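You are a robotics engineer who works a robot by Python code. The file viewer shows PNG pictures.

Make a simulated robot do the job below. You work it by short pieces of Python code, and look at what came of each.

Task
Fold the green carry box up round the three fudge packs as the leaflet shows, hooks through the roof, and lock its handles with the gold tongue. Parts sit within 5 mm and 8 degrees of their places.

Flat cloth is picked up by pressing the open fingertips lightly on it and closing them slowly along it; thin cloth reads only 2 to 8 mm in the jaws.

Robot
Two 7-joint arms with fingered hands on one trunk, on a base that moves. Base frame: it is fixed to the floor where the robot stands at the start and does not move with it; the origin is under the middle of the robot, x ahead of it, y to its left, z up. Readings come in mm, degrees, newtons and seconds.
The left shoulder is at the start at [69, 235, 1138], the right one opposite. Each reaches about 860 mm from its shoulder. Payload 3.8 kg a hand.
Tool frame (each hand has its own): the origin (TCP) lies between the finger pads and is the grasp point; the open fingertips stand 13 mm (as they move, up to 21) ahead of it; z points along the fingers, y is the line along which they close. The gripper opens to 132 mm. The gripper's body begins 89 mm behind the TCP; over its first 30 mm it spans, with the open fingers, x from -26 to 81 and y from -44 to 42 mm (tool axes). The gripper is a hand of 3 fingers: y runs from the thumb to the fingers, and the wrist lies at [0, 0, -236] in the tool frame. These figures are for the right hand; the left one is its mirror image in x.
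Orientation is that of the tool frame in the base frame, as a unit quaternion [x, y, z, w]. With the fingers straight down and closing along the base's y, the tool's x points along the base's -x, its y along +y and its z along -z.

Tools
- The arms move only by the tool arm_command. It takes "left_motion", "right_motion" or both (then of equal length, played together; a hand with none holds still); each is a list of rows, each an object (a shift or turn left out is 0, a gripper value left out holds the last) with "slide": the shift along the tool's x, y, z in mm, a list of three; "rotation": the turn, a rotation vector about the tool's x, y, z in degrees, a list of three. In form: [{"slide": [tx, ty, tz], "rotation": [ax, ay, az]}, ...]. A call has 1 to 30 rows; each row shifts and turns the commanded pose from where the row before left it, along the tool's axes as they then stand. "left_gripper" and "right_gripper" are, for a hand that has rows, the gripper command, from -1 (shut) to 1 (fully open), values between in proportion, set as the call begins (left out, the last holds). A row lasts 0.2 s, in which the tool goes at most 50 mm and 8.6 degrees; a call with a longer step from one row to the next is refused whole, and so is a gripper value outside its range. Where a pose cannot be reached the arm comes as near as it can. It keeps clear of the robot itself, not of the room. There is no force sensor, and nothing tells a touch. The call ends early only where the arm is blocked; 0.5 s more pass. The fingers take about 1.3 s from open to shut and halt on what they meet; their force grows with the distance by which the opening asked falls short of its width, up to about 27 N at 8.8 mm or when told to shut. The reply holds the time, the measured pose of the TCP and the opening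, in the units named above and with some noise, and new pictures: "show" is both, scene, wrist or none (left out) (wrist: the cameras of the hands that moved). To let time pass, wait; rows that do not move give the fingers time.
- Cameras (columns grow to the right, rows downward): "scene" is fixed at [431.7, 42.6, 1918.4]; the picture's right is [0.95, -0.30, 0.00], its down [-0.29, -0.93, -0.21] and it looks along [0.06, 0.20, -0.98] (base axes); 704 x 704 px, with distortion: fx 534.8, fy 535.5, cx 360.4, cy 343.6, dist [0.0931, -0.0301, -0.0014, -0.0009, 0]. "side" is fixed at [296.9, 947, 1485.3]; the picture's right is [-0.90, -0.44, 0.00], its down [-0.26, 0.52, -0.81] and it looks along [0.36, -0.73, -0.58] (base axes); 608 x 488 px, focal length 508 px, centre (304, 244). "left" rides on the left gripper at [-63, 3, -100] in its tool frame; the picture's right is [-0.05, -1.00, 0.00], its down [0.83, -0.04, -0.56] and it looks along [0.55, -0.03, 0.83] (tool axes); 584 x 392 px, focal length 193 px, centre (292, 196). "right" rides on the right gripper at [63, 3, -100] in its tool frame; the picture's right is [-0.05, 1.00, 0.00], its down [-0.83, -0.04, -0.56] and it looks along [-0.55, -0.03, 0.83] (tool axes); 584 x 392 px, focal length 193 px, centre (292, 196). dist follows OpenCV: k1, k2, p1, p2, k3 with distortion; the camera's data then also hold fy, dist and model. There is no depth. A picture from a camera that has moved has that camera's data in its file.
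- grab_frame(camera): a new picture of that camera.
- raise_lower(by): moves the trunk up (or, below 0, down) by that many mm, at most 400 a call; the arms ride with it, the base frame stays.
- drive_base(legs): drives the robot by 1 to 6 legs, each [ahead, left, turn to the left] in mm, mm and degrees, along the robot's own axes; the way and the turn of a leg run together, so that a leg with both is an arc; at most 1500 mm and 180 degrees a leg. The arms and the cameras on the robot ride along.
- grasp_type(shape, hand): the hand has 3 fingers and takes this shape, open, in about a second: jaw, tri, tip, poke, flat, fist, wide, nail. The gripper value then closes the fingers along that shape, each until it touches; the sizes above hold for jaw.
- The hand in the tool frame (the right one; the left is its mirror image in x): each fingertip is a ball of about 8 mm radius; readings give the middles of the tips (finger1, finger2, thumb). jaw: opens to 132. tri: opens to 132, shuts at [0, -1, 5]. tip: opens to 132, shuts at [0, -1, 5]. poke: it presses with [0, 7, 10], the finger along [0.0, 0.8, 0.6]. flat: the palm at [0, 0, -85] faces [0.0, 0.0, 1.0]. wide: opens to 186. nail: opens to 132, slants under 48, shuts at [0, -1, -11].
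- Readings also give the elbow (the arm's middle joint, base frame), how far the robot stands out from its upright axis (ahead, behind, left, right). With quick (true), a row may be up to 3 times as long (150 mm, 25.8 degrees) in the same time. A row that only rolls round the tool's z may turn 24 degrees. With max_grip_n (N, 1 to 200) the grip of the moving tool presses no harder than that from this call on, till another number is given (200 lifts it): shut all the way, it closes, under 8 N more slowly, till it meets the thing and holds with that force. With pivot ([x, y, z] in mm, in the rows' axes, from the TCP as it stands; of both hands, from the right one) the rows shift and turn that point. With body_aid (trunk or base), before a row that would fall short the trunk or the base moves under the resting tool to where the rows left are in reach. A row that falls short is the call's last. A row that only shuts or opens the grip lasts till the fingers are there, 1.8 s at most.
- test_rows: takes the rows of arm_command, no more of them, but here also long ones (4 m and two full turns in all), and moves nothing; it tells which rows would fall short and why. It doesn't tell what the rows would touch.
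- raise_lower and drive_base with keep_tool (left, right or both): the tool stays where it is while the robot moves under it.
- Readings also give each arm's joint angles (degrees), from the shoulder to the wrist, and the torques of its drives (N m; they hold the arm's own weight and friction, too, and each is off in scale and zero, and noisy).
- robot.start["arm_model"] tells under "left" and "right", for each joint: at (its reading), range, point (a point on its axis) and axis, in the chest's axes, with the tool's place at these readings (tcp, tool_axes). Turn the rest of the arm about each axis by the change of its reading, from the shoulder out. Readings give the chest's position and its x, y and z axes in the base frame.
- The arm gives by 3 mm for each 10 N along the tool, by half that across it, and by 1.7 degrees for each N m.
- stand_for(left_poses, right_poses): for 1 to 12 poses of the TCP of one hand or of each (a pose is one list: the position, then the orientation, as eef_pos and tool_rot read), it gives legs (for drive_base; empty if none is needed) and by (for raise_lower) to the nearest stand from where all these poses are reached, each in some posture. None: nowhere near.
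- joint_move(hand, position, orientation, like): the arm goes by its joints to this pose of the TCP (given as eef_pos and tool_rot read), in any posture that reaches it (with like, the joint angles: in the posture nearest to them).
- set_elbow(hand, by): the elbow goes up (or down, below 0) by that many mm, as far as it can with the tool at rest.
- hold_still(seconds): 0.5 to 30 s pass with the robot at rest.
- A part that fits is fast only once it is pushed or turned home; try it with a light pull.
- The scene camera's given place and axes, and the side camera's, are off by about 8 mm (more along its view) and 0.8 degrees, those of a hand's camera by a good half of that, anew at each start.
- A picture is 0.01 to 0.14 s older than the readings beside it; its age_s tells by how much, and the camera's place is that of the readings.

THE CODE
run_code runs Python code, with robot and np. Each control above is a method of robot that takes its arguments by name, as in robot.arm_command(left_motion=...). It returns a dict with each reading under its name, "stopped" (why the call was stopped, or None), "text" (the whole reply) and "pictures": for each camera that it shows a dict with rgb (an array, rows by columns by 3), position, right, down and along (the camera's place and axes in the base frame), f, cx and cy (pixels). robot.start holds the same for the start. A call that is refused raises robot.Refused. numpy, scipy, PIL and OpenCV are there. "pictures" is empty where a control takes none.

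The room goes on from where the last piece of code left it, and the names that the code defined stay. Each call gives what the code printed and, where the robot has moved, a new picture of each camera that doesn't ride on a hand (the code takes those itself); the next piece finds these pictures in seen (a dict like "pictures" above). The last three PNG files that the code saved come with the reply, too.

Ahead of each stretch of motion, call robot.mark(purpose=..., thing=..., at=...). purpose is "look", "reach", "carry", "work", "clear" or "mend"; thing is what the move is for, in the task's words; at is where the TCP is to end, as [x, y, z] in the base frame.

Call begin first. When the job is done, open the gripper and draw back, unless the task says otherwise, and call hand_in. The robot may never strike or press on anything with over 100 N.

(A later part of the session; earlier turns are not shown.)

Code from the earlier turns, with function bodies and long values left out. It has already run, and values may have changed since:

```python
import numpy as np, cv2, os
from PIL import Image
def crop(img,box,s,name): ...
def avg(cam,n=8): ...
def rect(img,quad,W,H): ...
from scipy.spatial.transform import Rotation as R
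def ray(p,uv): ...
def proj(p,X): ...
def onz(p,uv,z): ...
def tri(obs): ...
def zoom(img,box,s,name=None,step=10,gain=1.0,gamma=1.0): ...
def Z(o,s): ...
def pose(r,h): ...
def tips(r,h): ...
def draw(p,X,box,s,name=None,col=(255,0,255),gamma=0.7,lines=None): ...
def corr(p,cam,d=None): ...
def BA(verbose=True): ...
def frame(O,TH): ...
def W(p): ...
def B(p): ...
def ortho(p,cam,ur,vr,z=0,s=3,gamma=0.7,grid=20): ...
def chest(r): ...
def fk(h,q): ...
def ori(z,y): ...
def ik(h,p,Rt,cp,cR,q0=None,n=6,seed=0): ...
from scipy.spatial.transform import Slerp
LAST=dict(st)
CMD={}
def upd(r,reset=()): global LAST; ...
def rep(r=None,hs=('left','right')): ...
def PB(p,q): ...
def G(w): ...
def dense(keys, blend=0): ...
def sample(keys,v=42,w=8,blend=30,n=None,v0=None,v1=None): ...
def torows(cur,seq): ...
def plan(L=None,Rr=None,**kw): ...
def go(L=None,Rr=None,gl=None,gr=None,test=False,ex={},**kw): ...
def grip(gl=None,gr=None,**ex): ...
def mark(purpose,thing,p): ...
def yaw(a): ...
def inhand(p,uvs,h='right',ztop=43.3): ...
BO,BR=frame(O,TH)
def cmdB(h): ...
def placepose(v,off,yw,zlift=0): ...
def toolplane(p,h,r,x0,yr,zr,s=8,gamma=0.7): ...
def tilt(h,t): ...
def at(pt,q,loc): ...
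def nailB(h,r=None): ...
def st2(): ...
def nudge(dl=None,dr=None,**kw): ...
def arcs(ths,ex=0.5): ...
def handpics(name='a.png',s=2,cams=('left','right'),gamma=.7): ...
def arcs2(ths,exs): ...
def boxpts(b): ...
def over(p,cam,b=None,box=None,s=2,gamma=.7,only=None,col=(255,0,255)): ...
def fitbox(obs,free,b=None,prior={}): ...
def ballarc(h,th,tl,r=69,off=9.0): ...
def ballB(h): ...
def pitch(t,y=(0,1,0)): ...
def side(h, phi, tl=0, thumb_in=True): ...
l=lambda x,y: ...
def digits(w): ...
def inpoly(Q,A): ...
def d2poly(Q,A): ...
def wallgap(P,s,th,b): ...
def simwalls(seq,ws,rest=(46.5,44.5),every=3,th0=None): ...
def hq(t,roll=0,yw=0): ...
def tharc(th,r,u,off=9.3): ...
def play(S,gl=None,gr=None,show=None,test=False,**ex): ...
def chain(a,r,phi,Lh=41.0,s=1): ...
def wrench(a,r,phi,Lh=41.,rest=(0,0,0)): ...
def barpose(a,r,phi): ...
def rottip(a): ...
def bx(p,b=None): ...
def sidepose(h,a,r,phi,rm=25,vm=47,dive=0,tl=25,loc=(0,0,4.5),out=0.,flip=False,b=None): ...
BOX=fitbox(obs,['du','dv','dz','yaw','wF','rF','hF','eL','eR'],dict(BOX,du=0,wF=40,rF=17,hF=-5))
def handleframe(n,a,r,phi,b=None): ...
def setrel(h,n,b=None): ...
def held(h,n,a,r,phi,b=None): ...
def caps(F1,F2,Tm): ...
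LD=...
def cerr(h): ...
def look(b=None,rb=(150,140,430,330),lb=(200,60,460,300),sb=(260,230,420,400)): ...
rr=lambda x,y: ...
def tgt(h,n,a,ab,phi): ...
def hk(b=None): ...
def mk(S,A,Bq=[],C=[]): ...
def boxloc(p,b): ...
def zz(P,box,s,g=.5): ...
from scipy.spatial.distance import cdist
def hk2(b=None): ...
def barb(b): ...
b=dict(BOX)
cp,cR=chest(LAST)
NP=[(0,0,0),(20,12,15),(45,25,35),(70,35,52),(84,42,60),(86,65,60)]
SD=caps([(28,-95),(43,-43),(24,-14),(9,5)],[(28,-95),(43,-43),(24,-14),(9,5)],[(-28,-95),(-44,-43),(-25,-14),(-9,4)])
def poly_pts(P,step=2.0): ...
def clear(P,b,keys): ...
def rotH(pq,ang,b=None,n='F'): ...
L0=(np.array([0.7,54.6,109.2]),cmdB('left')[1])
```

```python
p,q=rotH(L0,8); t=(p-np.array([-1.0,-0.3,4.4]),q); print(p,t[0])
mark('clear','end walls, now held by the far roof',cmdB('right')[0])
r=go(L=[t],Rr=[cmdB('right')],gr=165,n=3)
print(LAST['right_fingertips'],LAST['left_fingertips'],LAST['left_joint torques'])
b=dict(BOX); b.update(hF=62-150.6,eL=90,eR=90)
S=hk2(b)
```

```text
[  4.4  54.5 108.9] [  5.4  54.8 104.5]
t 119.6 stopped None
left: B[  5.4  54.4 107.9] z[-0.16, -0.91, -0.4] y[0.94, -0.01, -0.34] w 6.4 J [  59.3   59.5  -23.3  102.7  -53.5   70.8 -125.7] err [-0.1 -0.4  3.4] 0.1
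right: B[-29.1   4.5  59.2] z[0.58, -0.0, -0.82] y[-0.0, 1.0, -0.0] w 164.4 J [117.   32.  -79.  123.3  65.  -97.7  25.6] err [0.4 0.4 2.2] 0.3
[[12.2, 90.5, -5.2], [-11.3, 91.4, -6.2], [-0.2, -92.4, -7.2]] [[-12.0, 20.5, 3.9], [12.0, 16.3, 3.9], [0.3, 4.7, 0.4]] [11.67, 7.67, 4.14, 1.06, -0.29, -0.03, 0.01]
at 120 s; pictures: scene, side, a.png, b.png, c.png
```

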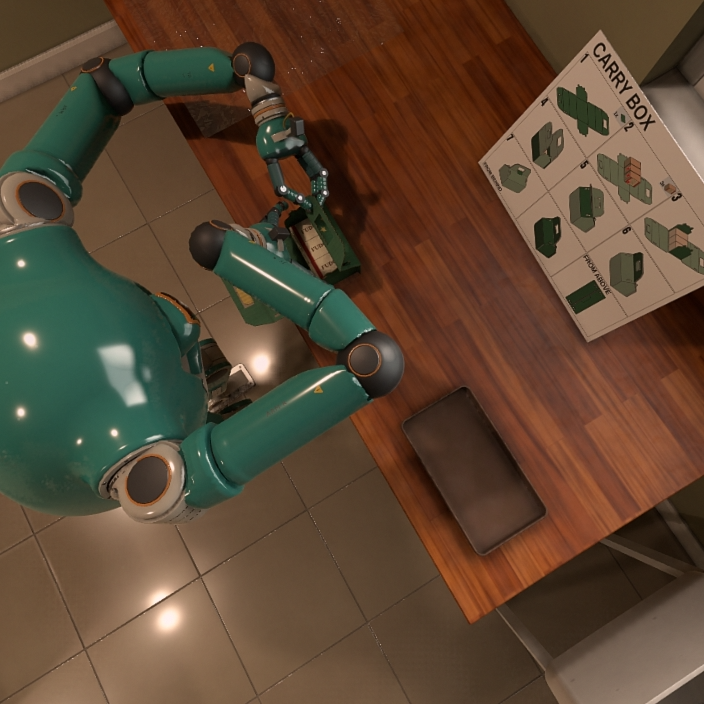

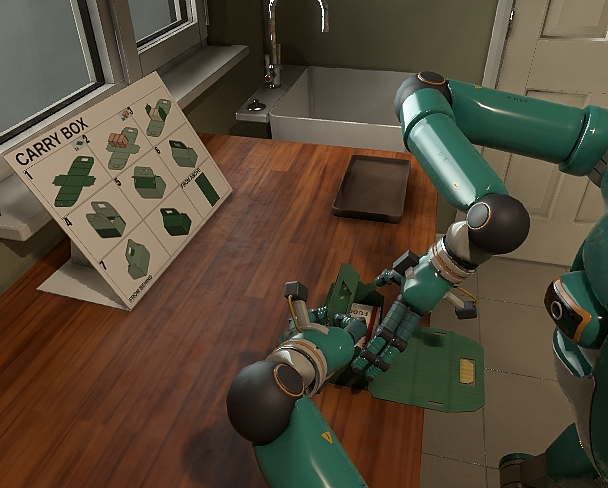

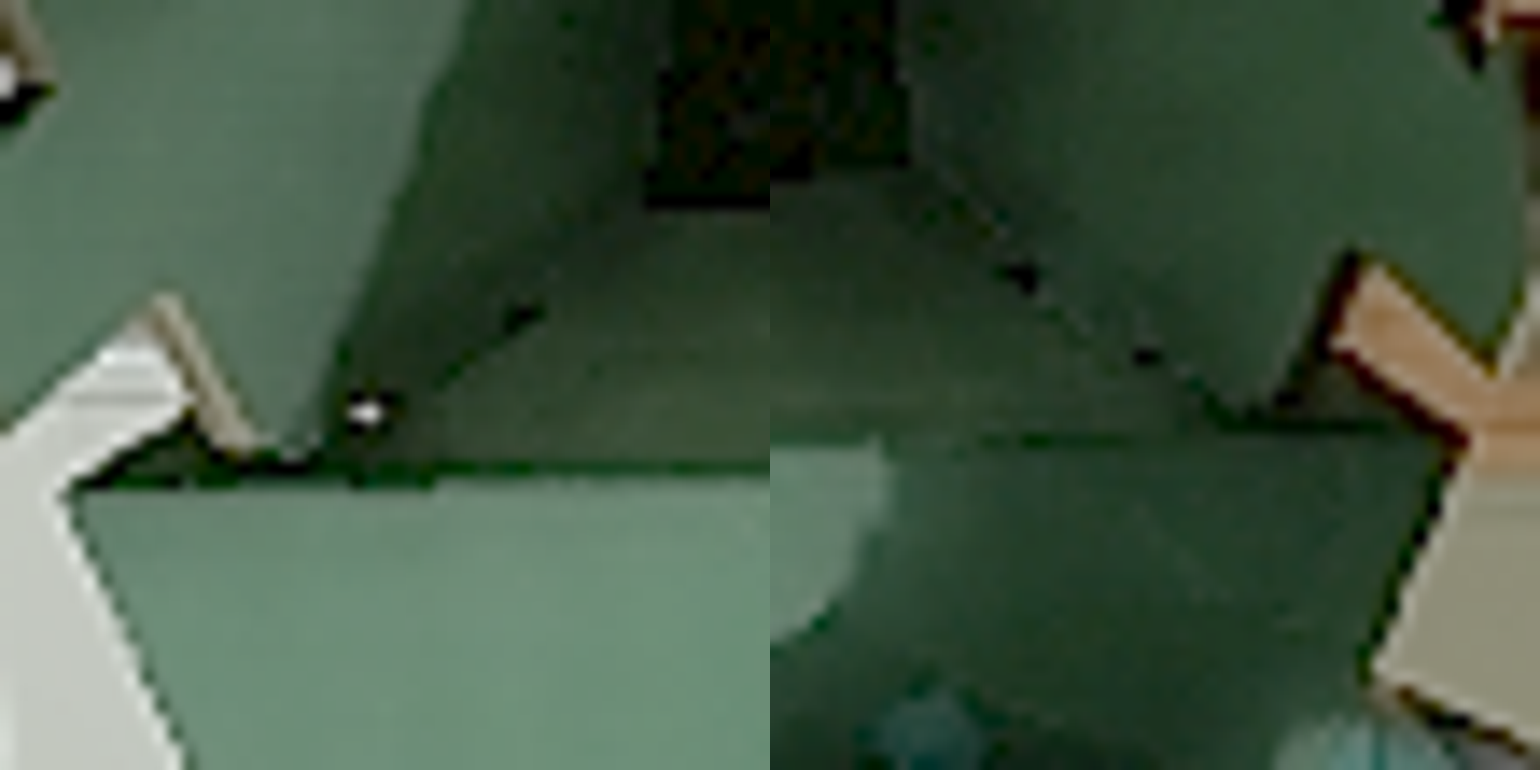

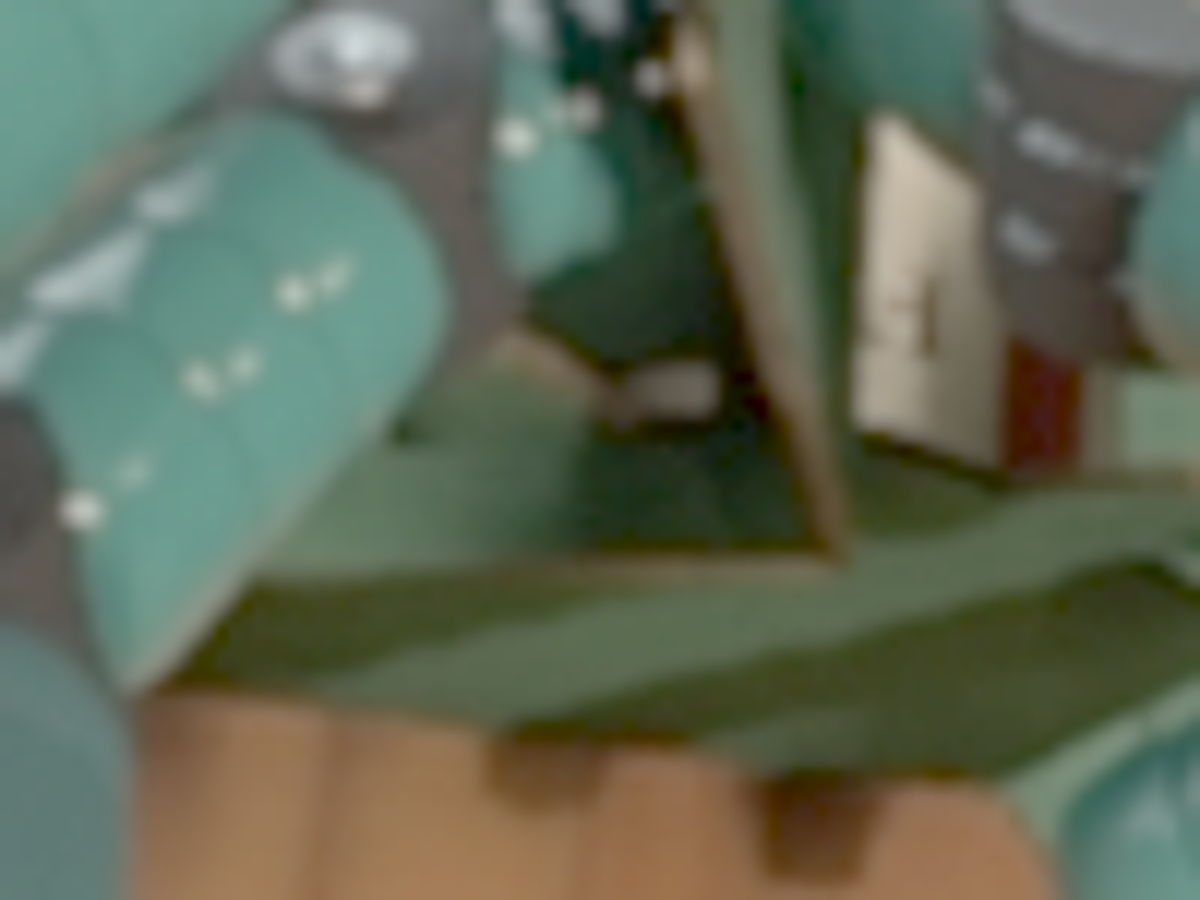

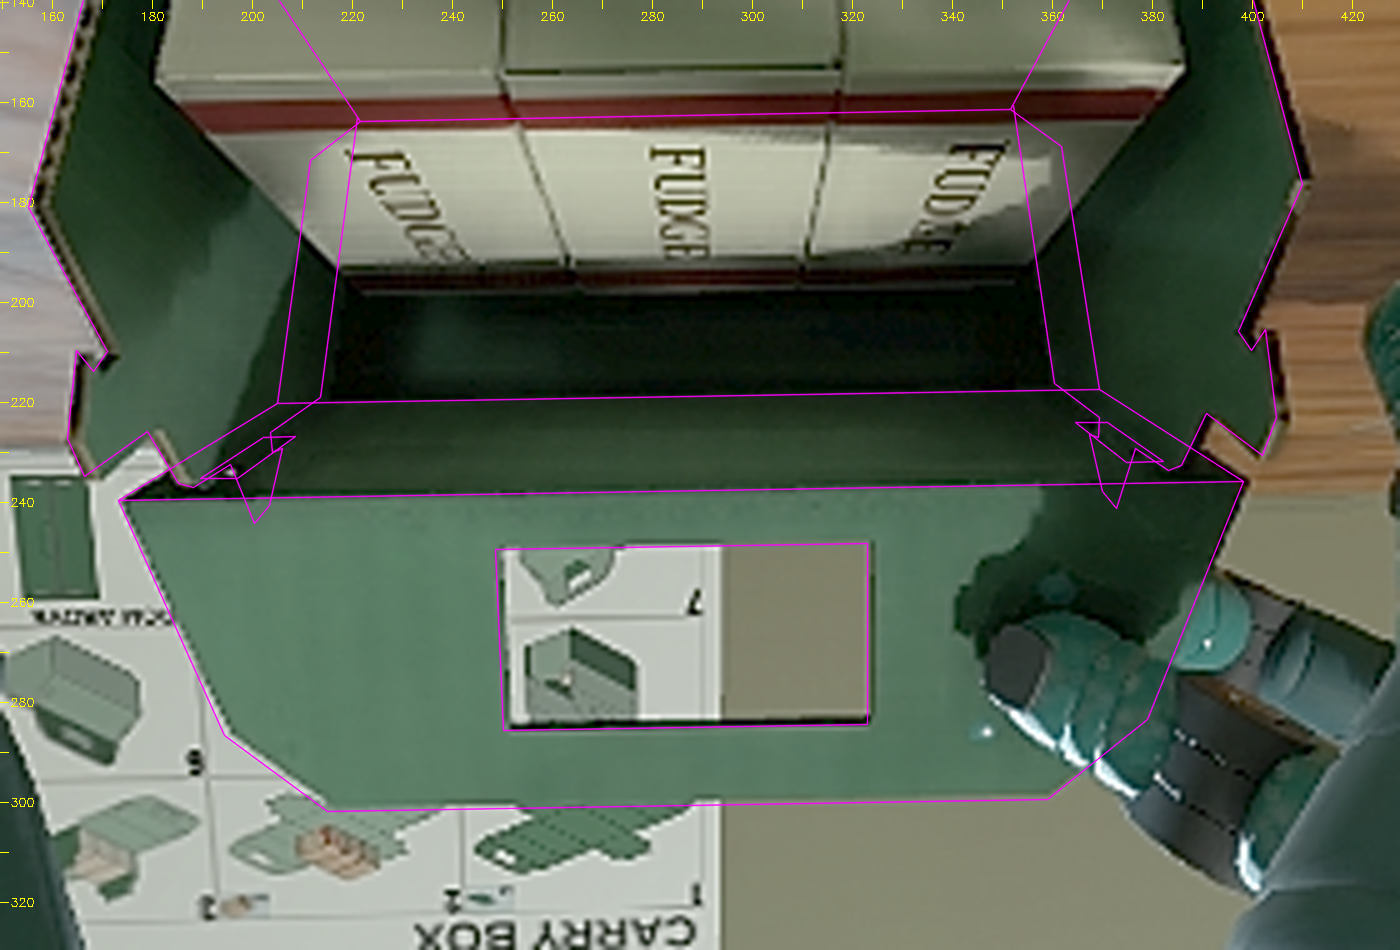

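```python
P0=robot.start['pictures']['scene']
im=np.ascontiguousarray(P0['rgb'].astype(np.uint8)).copy()
h=np.radians(13); c=np.array([47.7,301.5])
for back,col in ((0,(255,255,0)),(110,(255,0,255))):
    Q=[]
    for x,y in ((-280-back,-320),(-280-back,320),(300-back,320),(300-back,-320)):
        Q.append([c[0]+x*np.cos(h)-y*np.sin(h),c[1]+x*np.sin(h)+y*np.cos(h),0])
    uv=proj(corr(P0,'scene'),np.array(Q)); cv2.polylines(im,[uv.astype(np.int32)],True,col,1)
Image.fromarray(im).resize((1056,1056)).save('a.png')
```

```text
at 120 s; pictures: a.png
```

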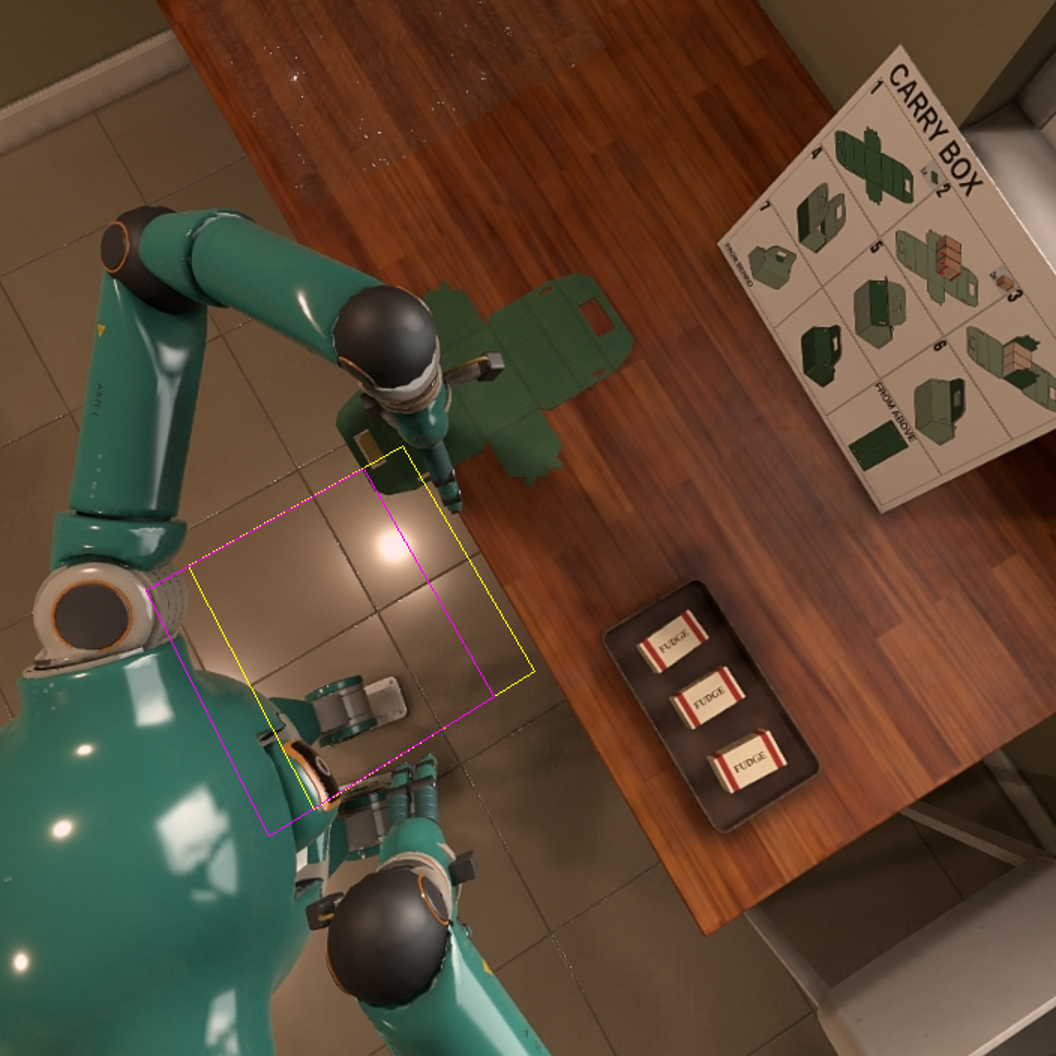

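```python
e=pose(LAST,'right')[0]-CMD['right'][0]
mark('reach','near handle',cmdB('right')[0]+[-110,0,0])
r=upd(robot.drive_base(legs=[[-110,0,0]],keep_tool='left'))
print(r['text'][:300])
p,q=pose(r,'right'); CMD['right']=(p-e,q)
rep(); print(r['robot x, y, heading'],r['left_joint torques'],r['left_fingertips'],B(chest(r)[0]))
S={c:avg(c,4) for c in ('right','left','side')}
Image.fromarray(over(S['right'],'right',b,box=(130,60,450,392),s=3.5,gamma=.6)).save('a.png')
Image.fromarray(over(S['left'],'left',b,box=(200,50,460,310),s=4.5,gamma=.6)).save('b.png')
```

```text
time_s: 122.5
left_eef_pos: [476.3, 488.0, 1010.8]
left_tool_rot: [0.447, 0.705, -0.446, 0.323]
left_gripper_width: 6.4
left_shape: jaw
left_fingertips: [[-11.9, 21.1, 6.0], [12.1, 15.6, 3.9], [0.3, 4.7, 0.4]]
left_joint angles: [75.0, 48.3, -28.7, 70.7, -55.7, 83.1, -136.5]
left_joint torques: [15.
t 122.5 stopped None
left: B[  9.4  54.3 106.7] z[-0.16, -0.91, -0.39] y[0.94, -0.02, -0.34] w 6.4 J [  75.    48.3  -28.7   70.7  -55.7   83.1 -136.5] err [ 4.  -0.5  2.2] 0.2
right: B[-135.6    4.7   58.5] z[0.58, -0.0, -0.82] y[-0.0, 1.0, -0.0] w 164.3 J [117.   32.  -79.  123.3  65.  -97.7  25.6] err [0.4 0.4 2.2] 0.0
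[-53.5, 276.4, 13.1] [15.23, 7.63, 4.24, 1.94, -0.26, -0.59, 0.06] [[-11.9, 21.1, 6.0], [12.1, 15.6, 3.9], [0.3, 4.7, 0.4]] [-533.8  -30.3  223.3]
at 122 s; pictures: scene, side, a.png, b.png
```

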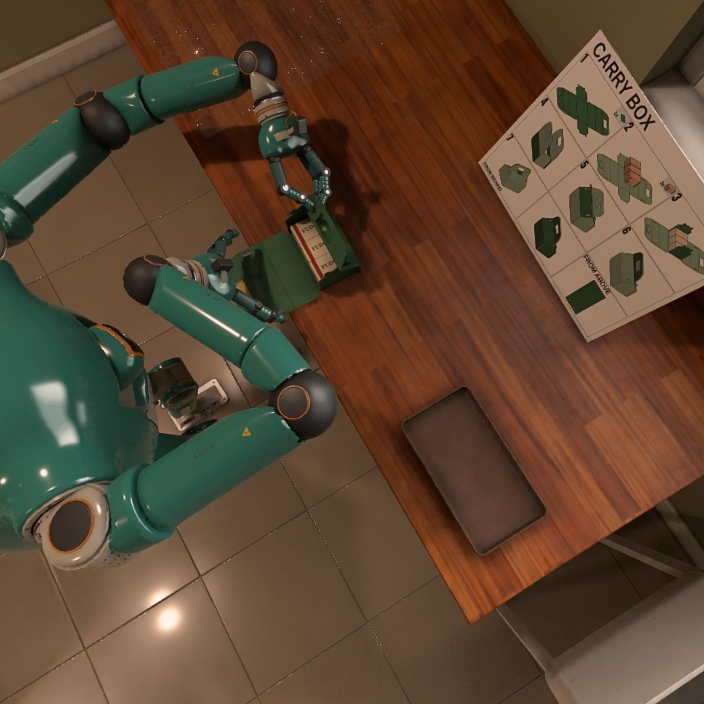

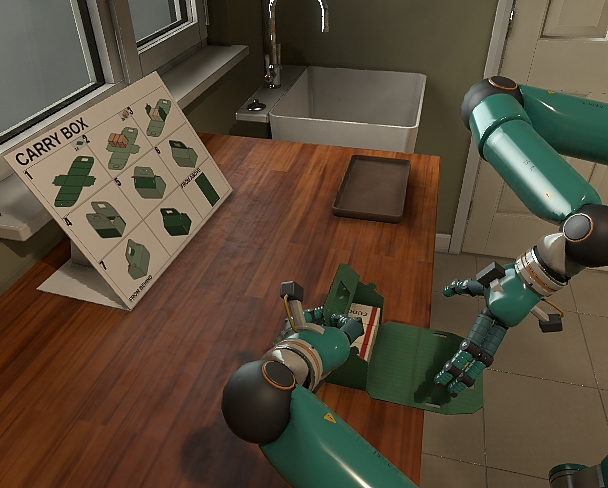

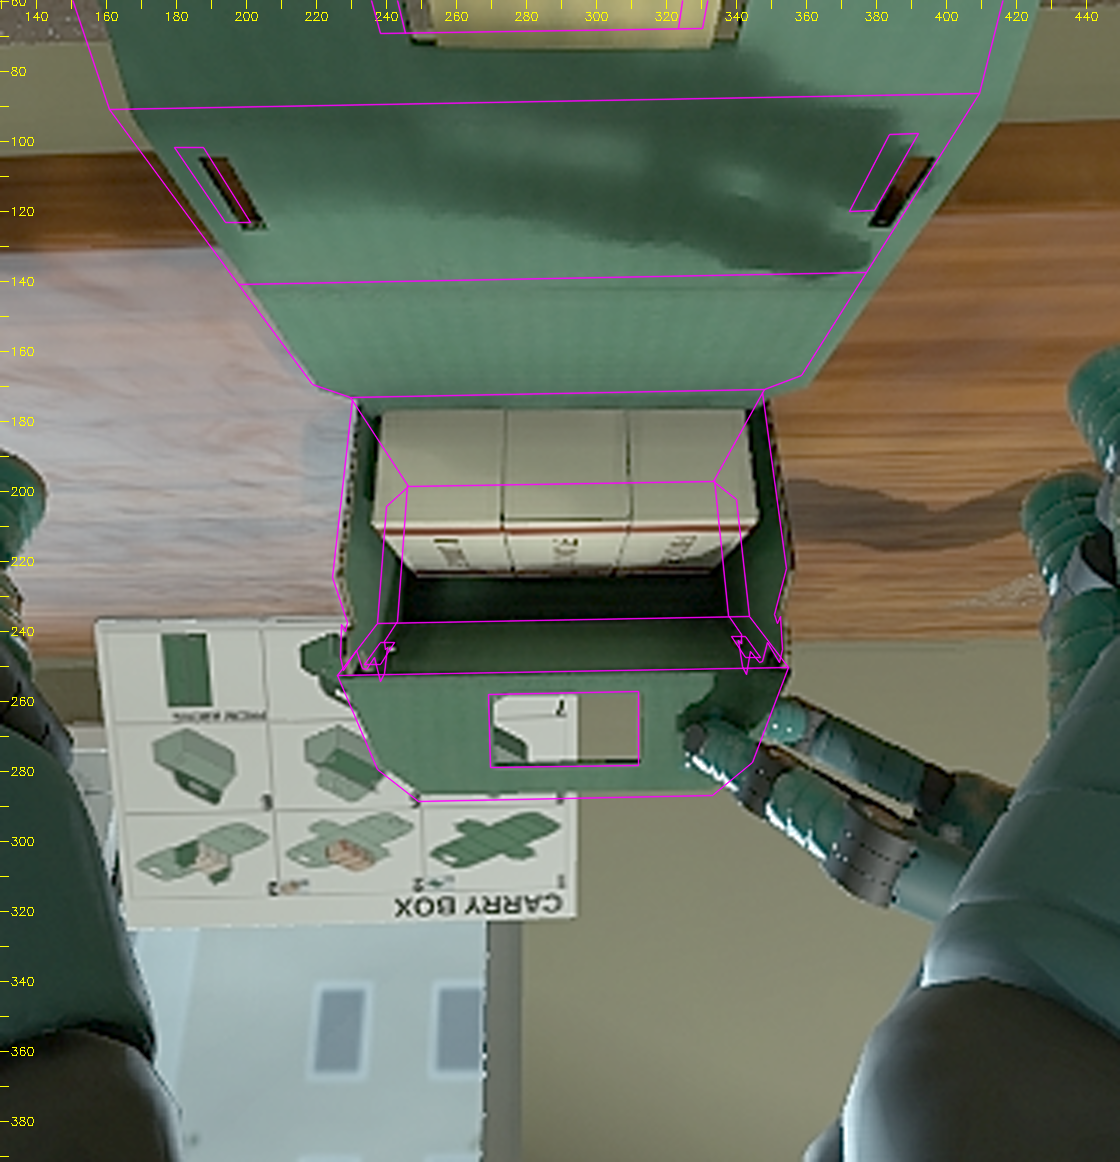

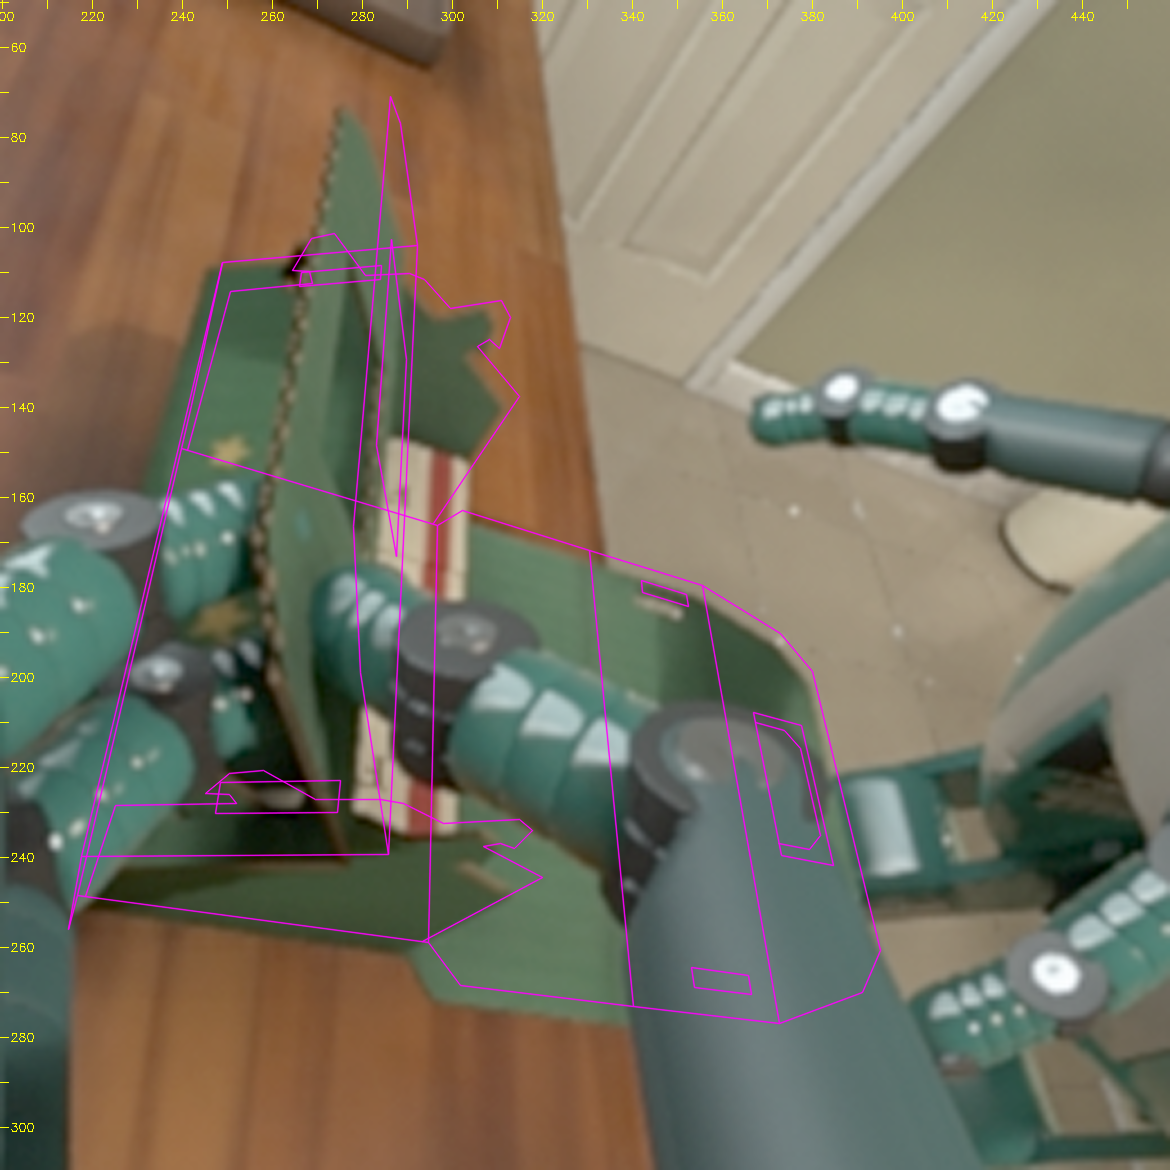

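```python
z35=Z((130,60),3.5); Pr=S['right']
obs=[('right',Pr,k,i,z35(*uv)) for k,i,uv in [('sNR',0,(266,229)),('sNR',1,(227,157)),('sNR',2,(198,157)),('sNR',3,(243,229)),('sNL',0,(868,227)),('sNL',1,(906,157)),('sNL',2,(935,157)),('sNL',3,(890,227)),
('wN',0,(768,397)),('wN',1,(806,387)),('wN',4,(320,388)),('wN',5,(355,399)),('oN',0,(738,42)),('oN',3,(413,44)),('rF',1,(793,666)),('rF',2,(340,675)),('oF',0,(641,690)),('oF',1,(640,762)),('oF',2,(493,765)),('oF',3,(492,693))]]
b1=fitbox(obs,['du','dv','dz','yaw','hF','wN'],b,prior=dict(dz=1,wN=1))
print(b1['wF']+b1['rF']+b1['hF'])
Image.fromarray(over(S['right'],'right',b1,box=(100,0,480,300),s=3.5,gamma=.6)).save('a.png')
Image.fromarray(over(S['side'],'side',b1,box=(280,240,500,430),s=5.5,gamma=.6)).save('b.png')
Sc=avg('scene',4)
Image.fromarray(over(Sc,'scene',b1,box=(210,170,390,340),s=6.5,gamma=.6)).save('c.png')
```

```text
{'du': -0.7, 'dv': 5.3, 'dz': -1.9, 'yaw': -3.2, 'hF': -93.3, 'wN': 0.9} res [ 0.8 -0.3 -0.1 -0.7 -0.2 -0.7  0.1 -0.2 -1.1  0.   0.8 -0.6  0.5 -0.6 -0.4  0.   0.2 -0.4  0.  -1.3 -0.1 -0.6  0.7 -0.1 -1.1  2.4  0.2  1.4 -1.1  1.   0.2
  0.5 -0.1  0.8 -0.2 -0.   0.4 -0.1  0.1  0.7  0.5  0.9]
57.30997598221873
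at 122 s; pictures: a.png, b.png, c.png
```

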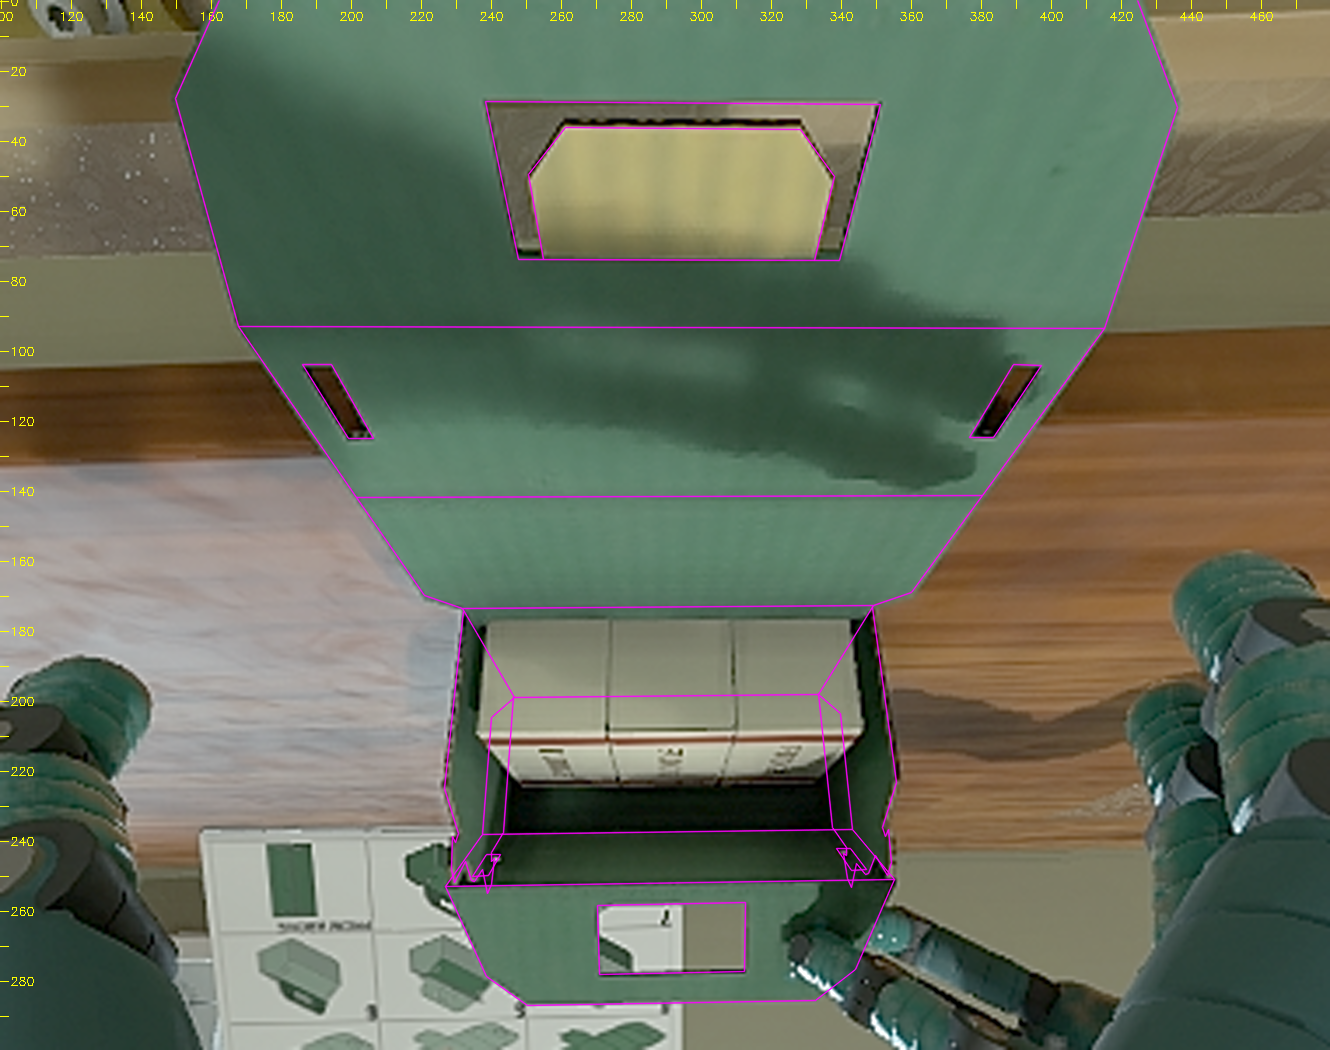

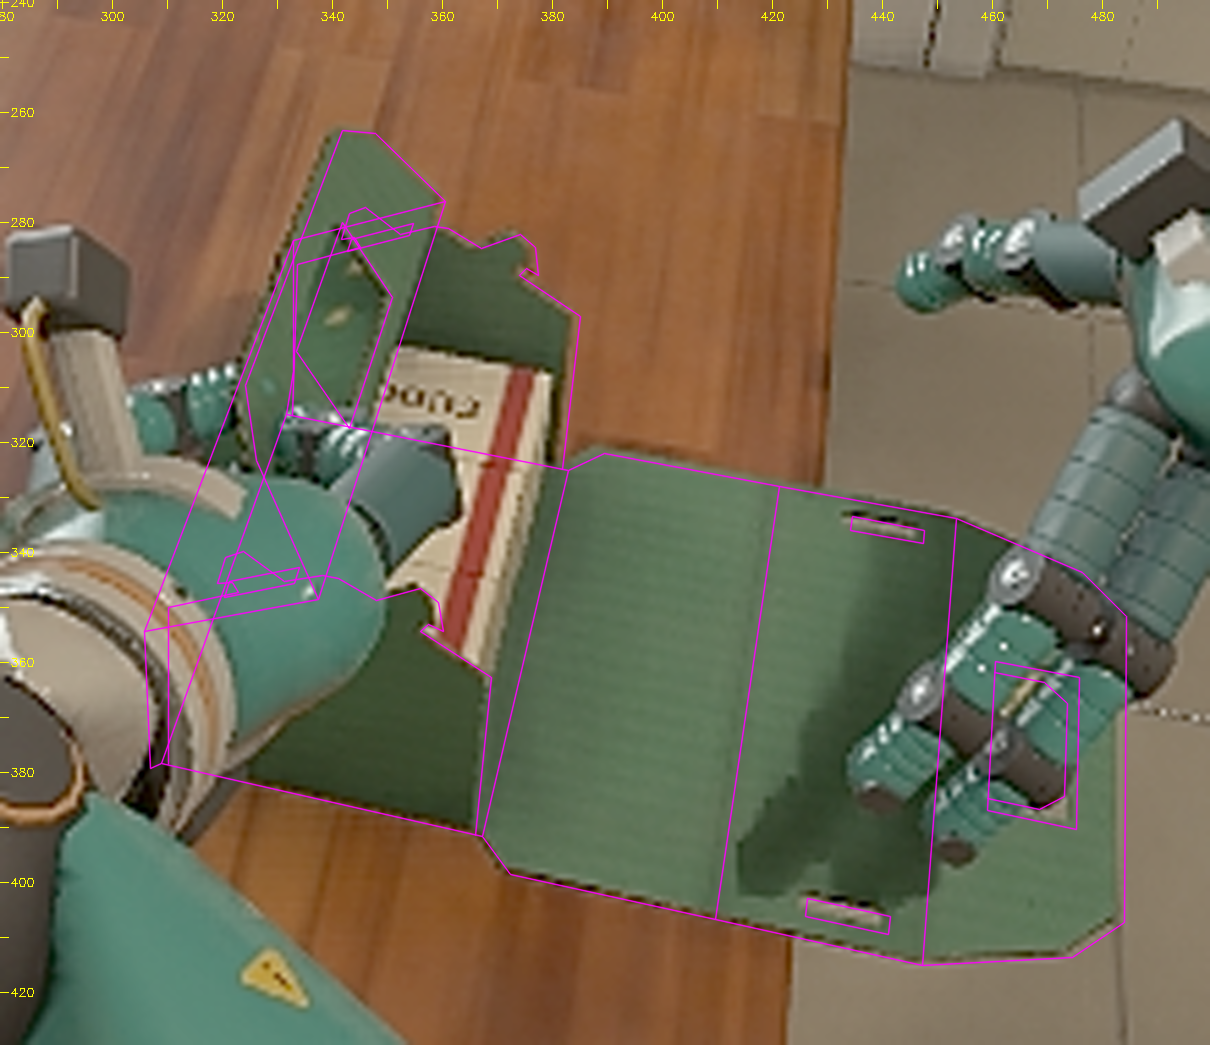

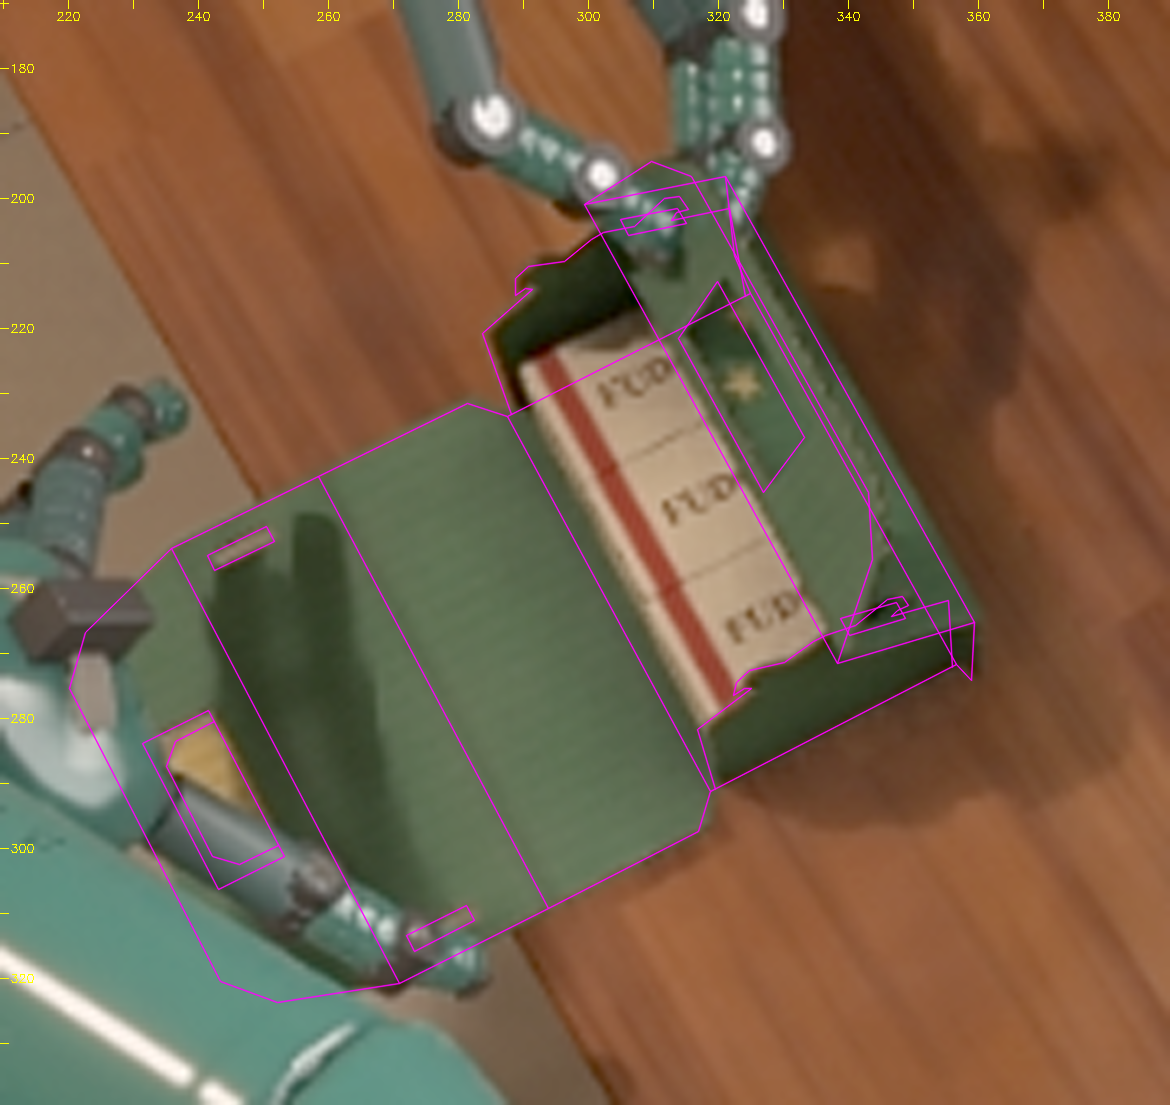

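```python
BOX.update(b1); cp,cR=chest(LAST)
pl,ql=pose(LAST,'left'); L1=(B(pl)+[-2.5,0,0.5],BR.inv()*ql)
for fN in (52,58):
    bb=dict(BOX); bb.update(hF=60-150.6,wN=88.3,rN=62.3,hN=fN-150.6)
    print('fN',fN,'left',clear(L1[0]+L1[1].apply(LD),bb,['eL','rF','hN','rN']))
    for tl,rm,vm in ((25,30,45),(20,30,46),(15,31,46),(25,28,47)):
        p,q=sidepose('right',88.3,62.3,fN,rm=rm,vm=vm,tl=tl,flip=True); print('     right',tl,rm,clear(p+q.apply(SD),bb,['eR','rN','hF','rF']))
NP=[(0,0,0),(15,25,10),(40,35,28),(68,40,46),(84,42,55),(86,65,55)]
for tl in (25,20,15):
    q0=None
    for a,r_,f in NP[::-1]:
        p,q=sidepose('right',a,r_,f,rm=30,vm=45,tl=tl,flip=True)
        qq,e,m=ik('right',W(p),BR*q,cp,cR,q0,n=8 if q0 is None else 1); q0=qq
        print(tl,(a,r_,f),qq.round(0),round(e,1),round(m),B(cp+cR@fk('right',qq)[2][3]).round(0))
```

```text
fN 52 left {'eL': 10.6, 'rF': 13.2, 'hN': 17.3, 'rN': 17.9}
     right 25 30 {'eR': 24.9, 'rN': 20.9, 'hF': 15.8, 'rF': 21.4}
     right 20 30 {'eR': 23.2, 'rN': 20.6, 'hF': 15.5, 'rF': 21.1}
     right 15 31 {'eR': 22.8, 'rN': 21.3, 'hF': 15.1, 'rF': 21.8}
     right 25 28 {'eR': 22.2, 'rN': 19.2, 'hF': 13.9, 'rF': 19.6}
fN 58 left {'eL': 10.6, 'rF': 13.2, 'hN': 13.8, 'rN': 17.9}
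     right 25 30 {'eR': 26.6, 'rN': 20.9, 'hF': 14.1, 'rF': 21.2}
     right 20 30 {'eR': 25.1, 'rN': 20.6, 'hF': 12.5, 'rF': 20.9}
     right 15 31 {'eR': 24.8, 'rN': 21.3, 'hF': 11.7, 'rF': 21.6}
     right 25 28 {'eR': 23.9, 'rN': 19.2, 'hF': 12.3, 'rF': 19.4}
25 (86, 65, 55) [ 59.  46. -22. 110.  87. -53.  31.] 0.0 34 [-279. -448.   59.]
25 (84, 42, 55) [ 59.  46. -20. 114.  85. -54.  35.] 0.0 30 [-280. -450.   60.]
25 (68, 40, 46) [ 52.  44. -17. 124.  76. -54.  34.] 0.0 20 [-304. -452.   33.]
25 (40, 35, 28) [ 37.  39. -16. 138.  61. -50.  22.] 0.0 6 [-374. -446.  -24.]
25 (15, 25, 10) [ 18.  29. -17. 140.  59. -42. -14.] 0.0 4 [-483. -412.  -76.]
25 (0, 0, 0) [ 11.  31. -23. 132.  74. -27. -46.] 0.0 12 [-527. -424.  -71.]
20 (86, 65, 55) [ 58.  46. -23. 107.  96. -50.  22.] 0.0 37 [-283. -450.   55.]
20 (84, 42, 55) [ 57.  46. -20. 111.  92. -52.  27.] 0.0 33 [-285. -449.   51.]
20 (68, 40, 46) [ 51.  45. -17. 121.  85. -50.  26.] 0.0 23 [-310. -454.   29.]
20 (40, 35, 28) [ 37.  40. -15. 134.  71. -47.  12.] 0.0 10 [-376. -451.  -22.]
20 (15, 25, 10) [ 20.  31. -16. 136.  71. -41. -21.] 0.0 8 [-470. -425.  -68.]
20 (0, 0, 0) [ 13.  32. -22. 130.  85. -31. -54.] 0.0 14 [-511. -430.  -68.]
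15 (86, 65, 55) [ 56.  43. -20. 104. 102. -51.  14.] 0.0 40 [-287. -439.   39.]
15 (84, 42, 55) [ 54.  41. -15. 108.  97. -55.  19.] 0.0 36 [-291. -432.   28.]
15 (68, 40, 46) [ 49.  40. -13. 118.  91. -53.  17.] 0.0 26 [-316. -437.    8.]
15 (40, 35, 28) [ 36.  35. -11. 130.  81. -51.   1.] 0.0 14 [-381. -431.  -38.]
15 (15, 25, 10) [ 22.  32. -15. 133.  82. -43. -30.] 0.0 11 [-459. -426.  -65.]
15 (0, 0, 0) [ 15.  31. -19. 127.  93. -38. -59.] 0.0 17 [-500. -425.  -70.]
at 122 s; pictures: none, as the robot has not moved
```

```python
G=sidepose('right',0.9,0,0.9,rm=30,vm=45,tl=20,flip=True,out=0.7); print(G[0],G[1].apply([0,0,1]),G[1].apply([0,1,0]),G[1].apply([1,0,0]))
pre=(G[0]-55*G[1].apply([0,0,1]),G[1])
p0,q0=cmdB('right'); sl=Slerp([0,1],R.concatenate([q0,G[1]])); print(np.degrees((q0.inv()*G[1]).magnitude()))
keys=[(np.array([-185,-70,70.]),sl(0.55)),(pre[0]+[-8,-22,14],sl(0.95)),pre]
Sx=plan(L=[(cmdB('left')[0]+[-2.5,0,0.5],cmdB('left')[1])],Rr=keys,blend=20)
OD=caps([(28,-95),(52,-47),(42,-15),(28,5)],[(28,-95),(52,-47),(42,-15),(28,5)],[(-28,-95),(-53,-47),(-43,-15),(-29,4)])
for i,(p,q) in enumerate(Sx['right']):
    D=digits(164-21*(i+0))[0] if i<5 else OD
    print(i,B(p).round(0),clear(B(p+q.apply(D)),BOX,['rN','hN']))
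play(Sx,test=True)
```

```text
[-187.7  -33.5   -0.4] [ 0.4  0.9 -0. ] [ 0. -0.  1.] [-0.9  0.4  0. ]
90.94385764017804
0 [-143.   -7.   58.] {'rN': 62.8, 'hN': 64.1}
1 [-151.  -18.   60.] {'rN': 51.0, 'hN': 52.0}
2 [-158.  -30.   63.] {'rN': 40.9, 'hN': 41.4}
3 [-166.  -41.   65.] {'rN': 39.7, 'hN': 39.7}
4 [-173.  -52.   67.] {'rN': 42.4, 'hN': 42.4}
5 [-181.  -63.   67.] {'rN': 51.4, 'hN': 49.9}
6 [-188.  -72.   63.] {'rN': 52.1, 'hN': 49.3}
7 [-195.  -81.   53.] {'rN': 51.6, 'hN': 46.9}
8 [-201.  -88.   42.] {'rN': 53.9, 'hN': 47.0}
9 [-208.  -96.   30.] {'rN': 60.1, 'hN': 51.3}
10 [-214. -102.   18.] {'rN': 67.3, 'hN': 56.7}
11 [-209.  -84.   -0.] {'rN': 51.4, 'hN': 43.1}
12 rows; right hand would fall short: row 4, 5, 6, 7, 8, 9, 10, 11 (row 4: joint 4 at its end (1 is at the shoulder); short by 5.0 mm and 3.0 degrees; another posture of the arm reaches the last pose; with body_aid the robot looks for a place from which the rows are in reach)
left fingertips at the last pose, as now bent (base frame): [[498.0, 484.0, 1013.0], [483.0, 492.0, 995.0], [479.0, 489.0, 1010.0]]
right fingertips at the last pose, as now bent (base frame): [[285.0, 301.0, 997.0], [309.0, 296.0, 997.0], [294.0, 297.0, 814.0]]
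at 122 s; pictures: scene, side
```

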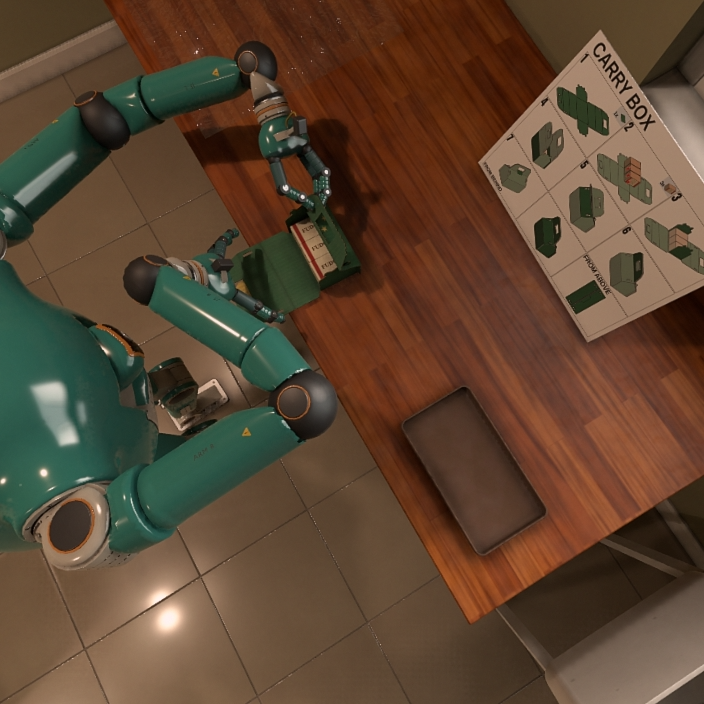

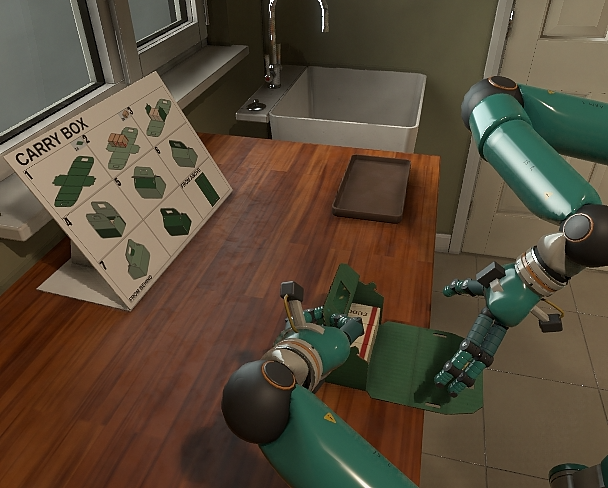

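```python
keys=[(np.array([-150,-45,62.]),ori([0.2,0.5,-0.84],[0,0.86,0.5])),(np.array([-180,-85,45.]),ori([0.12,0.92,-0.36],[0,0.36,0.93])),(pre[0]+[4,-12,8],ori([0.3,0.95,-0.06],[0,0.06,1])),pre]
Sx=plan(L=[(cmdB('left')[0]+[-2.5,0,0.5],cmdB('left')[1])],Rr=keys,blend=20)
q0=np.array(LAST['right_joint angles'])
for i,(p,q) in enumerate(Sx['right']):
    D=digits(164-21*(i+0))[0] if i<5 else OD
    q0,e,m=ik('right',p,q,cp,cR,q0,n=1)
    print(i,B(p).round(0),clear(B(p+q.apply(D)),BOX,['rN','hN']),q0.round(0),round(m),B(cp+cR@fk('right',q0)[2][3]).round(0))
_=play(Sx,test=True)
```

```text
0 [-139.   -5.   57.] {'rN': 63.4, 'hN': 65.0} [126.  40. -88. 127.  70. -80.  29.] 17 [-186. -305.  345.]
1 [-141.  -15.   58.] {'rN': 51.2, 'hN': 54.9} [120.  47. -83. 129.  71. -76.  25.] 15 [-189. -349.  324.]
2 [-144.  -24.   60.] {'rN': 39.9, 'hN': 44.4} [114.  53. -78. 131.  73. -72.  20.] 13 [-197. -389.  300.]
3 [-147.  -34.   60.] {'rN': 37.1, 'hN': 40.5} [106.  58. -71. 132.  76. -67.  14.] 12 [-210. -425.  275.]
4 [-151.  -42.   60.] {'rN': 37.4, 'hN': 39.0} [ 98.  62. -64. 131.  81. -63.   7.] 13 [-226. -454.  247.]
5 [-155.  -51.   59.] {'rN': 39.2, 'hN': 39.3} [ 85.  65. -54. 133.  81. -61.   1.] 11 [-249. -482.  205.]
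6 [-161.  -59.   56.] {'rN': 35.8, 'hN': 35.8} [ 69.  64. -40. 134.  82. -60.  -6.] 10 [-279. -501.  149.]
7 [-166.  -67.   53.] {'rN': 34.0, 'hN': 34.0} [ 56.  61. -29. 134.  84. -58. -14.] 10 [-314. -511.  102.]
8 [-172.  -74.   49.] {'rN': 34.4, 'hN': 34.0} [ 44.  58. -21. 134.  88. -56. -23.] 10 [-351. -513.   61.]
9 [-178.  -81.   44.] {'rN': 35.7, 'hN': 34.5} [ 35.  53. -14. 132.  93. -55. -33.] 12 [-387. -506.   24.]
10 [-186.  -87.   35.] {'rN': 40.1, 'hN': 37.0} [ 27.  52. -13. 132.  97. -48. -42.] 12 [-426. -512.   12.]
11 [-195.  -92.   22.] {'rN': 47.5, 'hN': 41.5} [ 18.  48. -11. 133.  98. -44. -50.] 11 [-474. -501.  -12.]
12 [-204.  -94.    9.] {'rN': 57.1, 'hN': 48.0} [ 10.  42. -11. 132. 102. -41. -61.] 12 [-519. -481.  -33.]
13 [-209.  -84.   -0.] {'rN': 51.4, 'hN': 43.1} [  5.  34. -12. 133.  97. -37. -63.] 11 [-557. -449.  -53.]
14 rows; every row is in reach
left fingertips at the last pose, as now bent (base frame): [[498.0, 484.0, 1013.0], [483.0, 491.0, 995.0], [478.0, 489.0, 1010.0]]
right fingertips at the last pose, as now bent (base frame): [[285.0, 301.0, 996.0], [309.0, 296.0, 997.0], [294.0, 296.0, 814.0]]
at 122 s; pictures: scene, side
```

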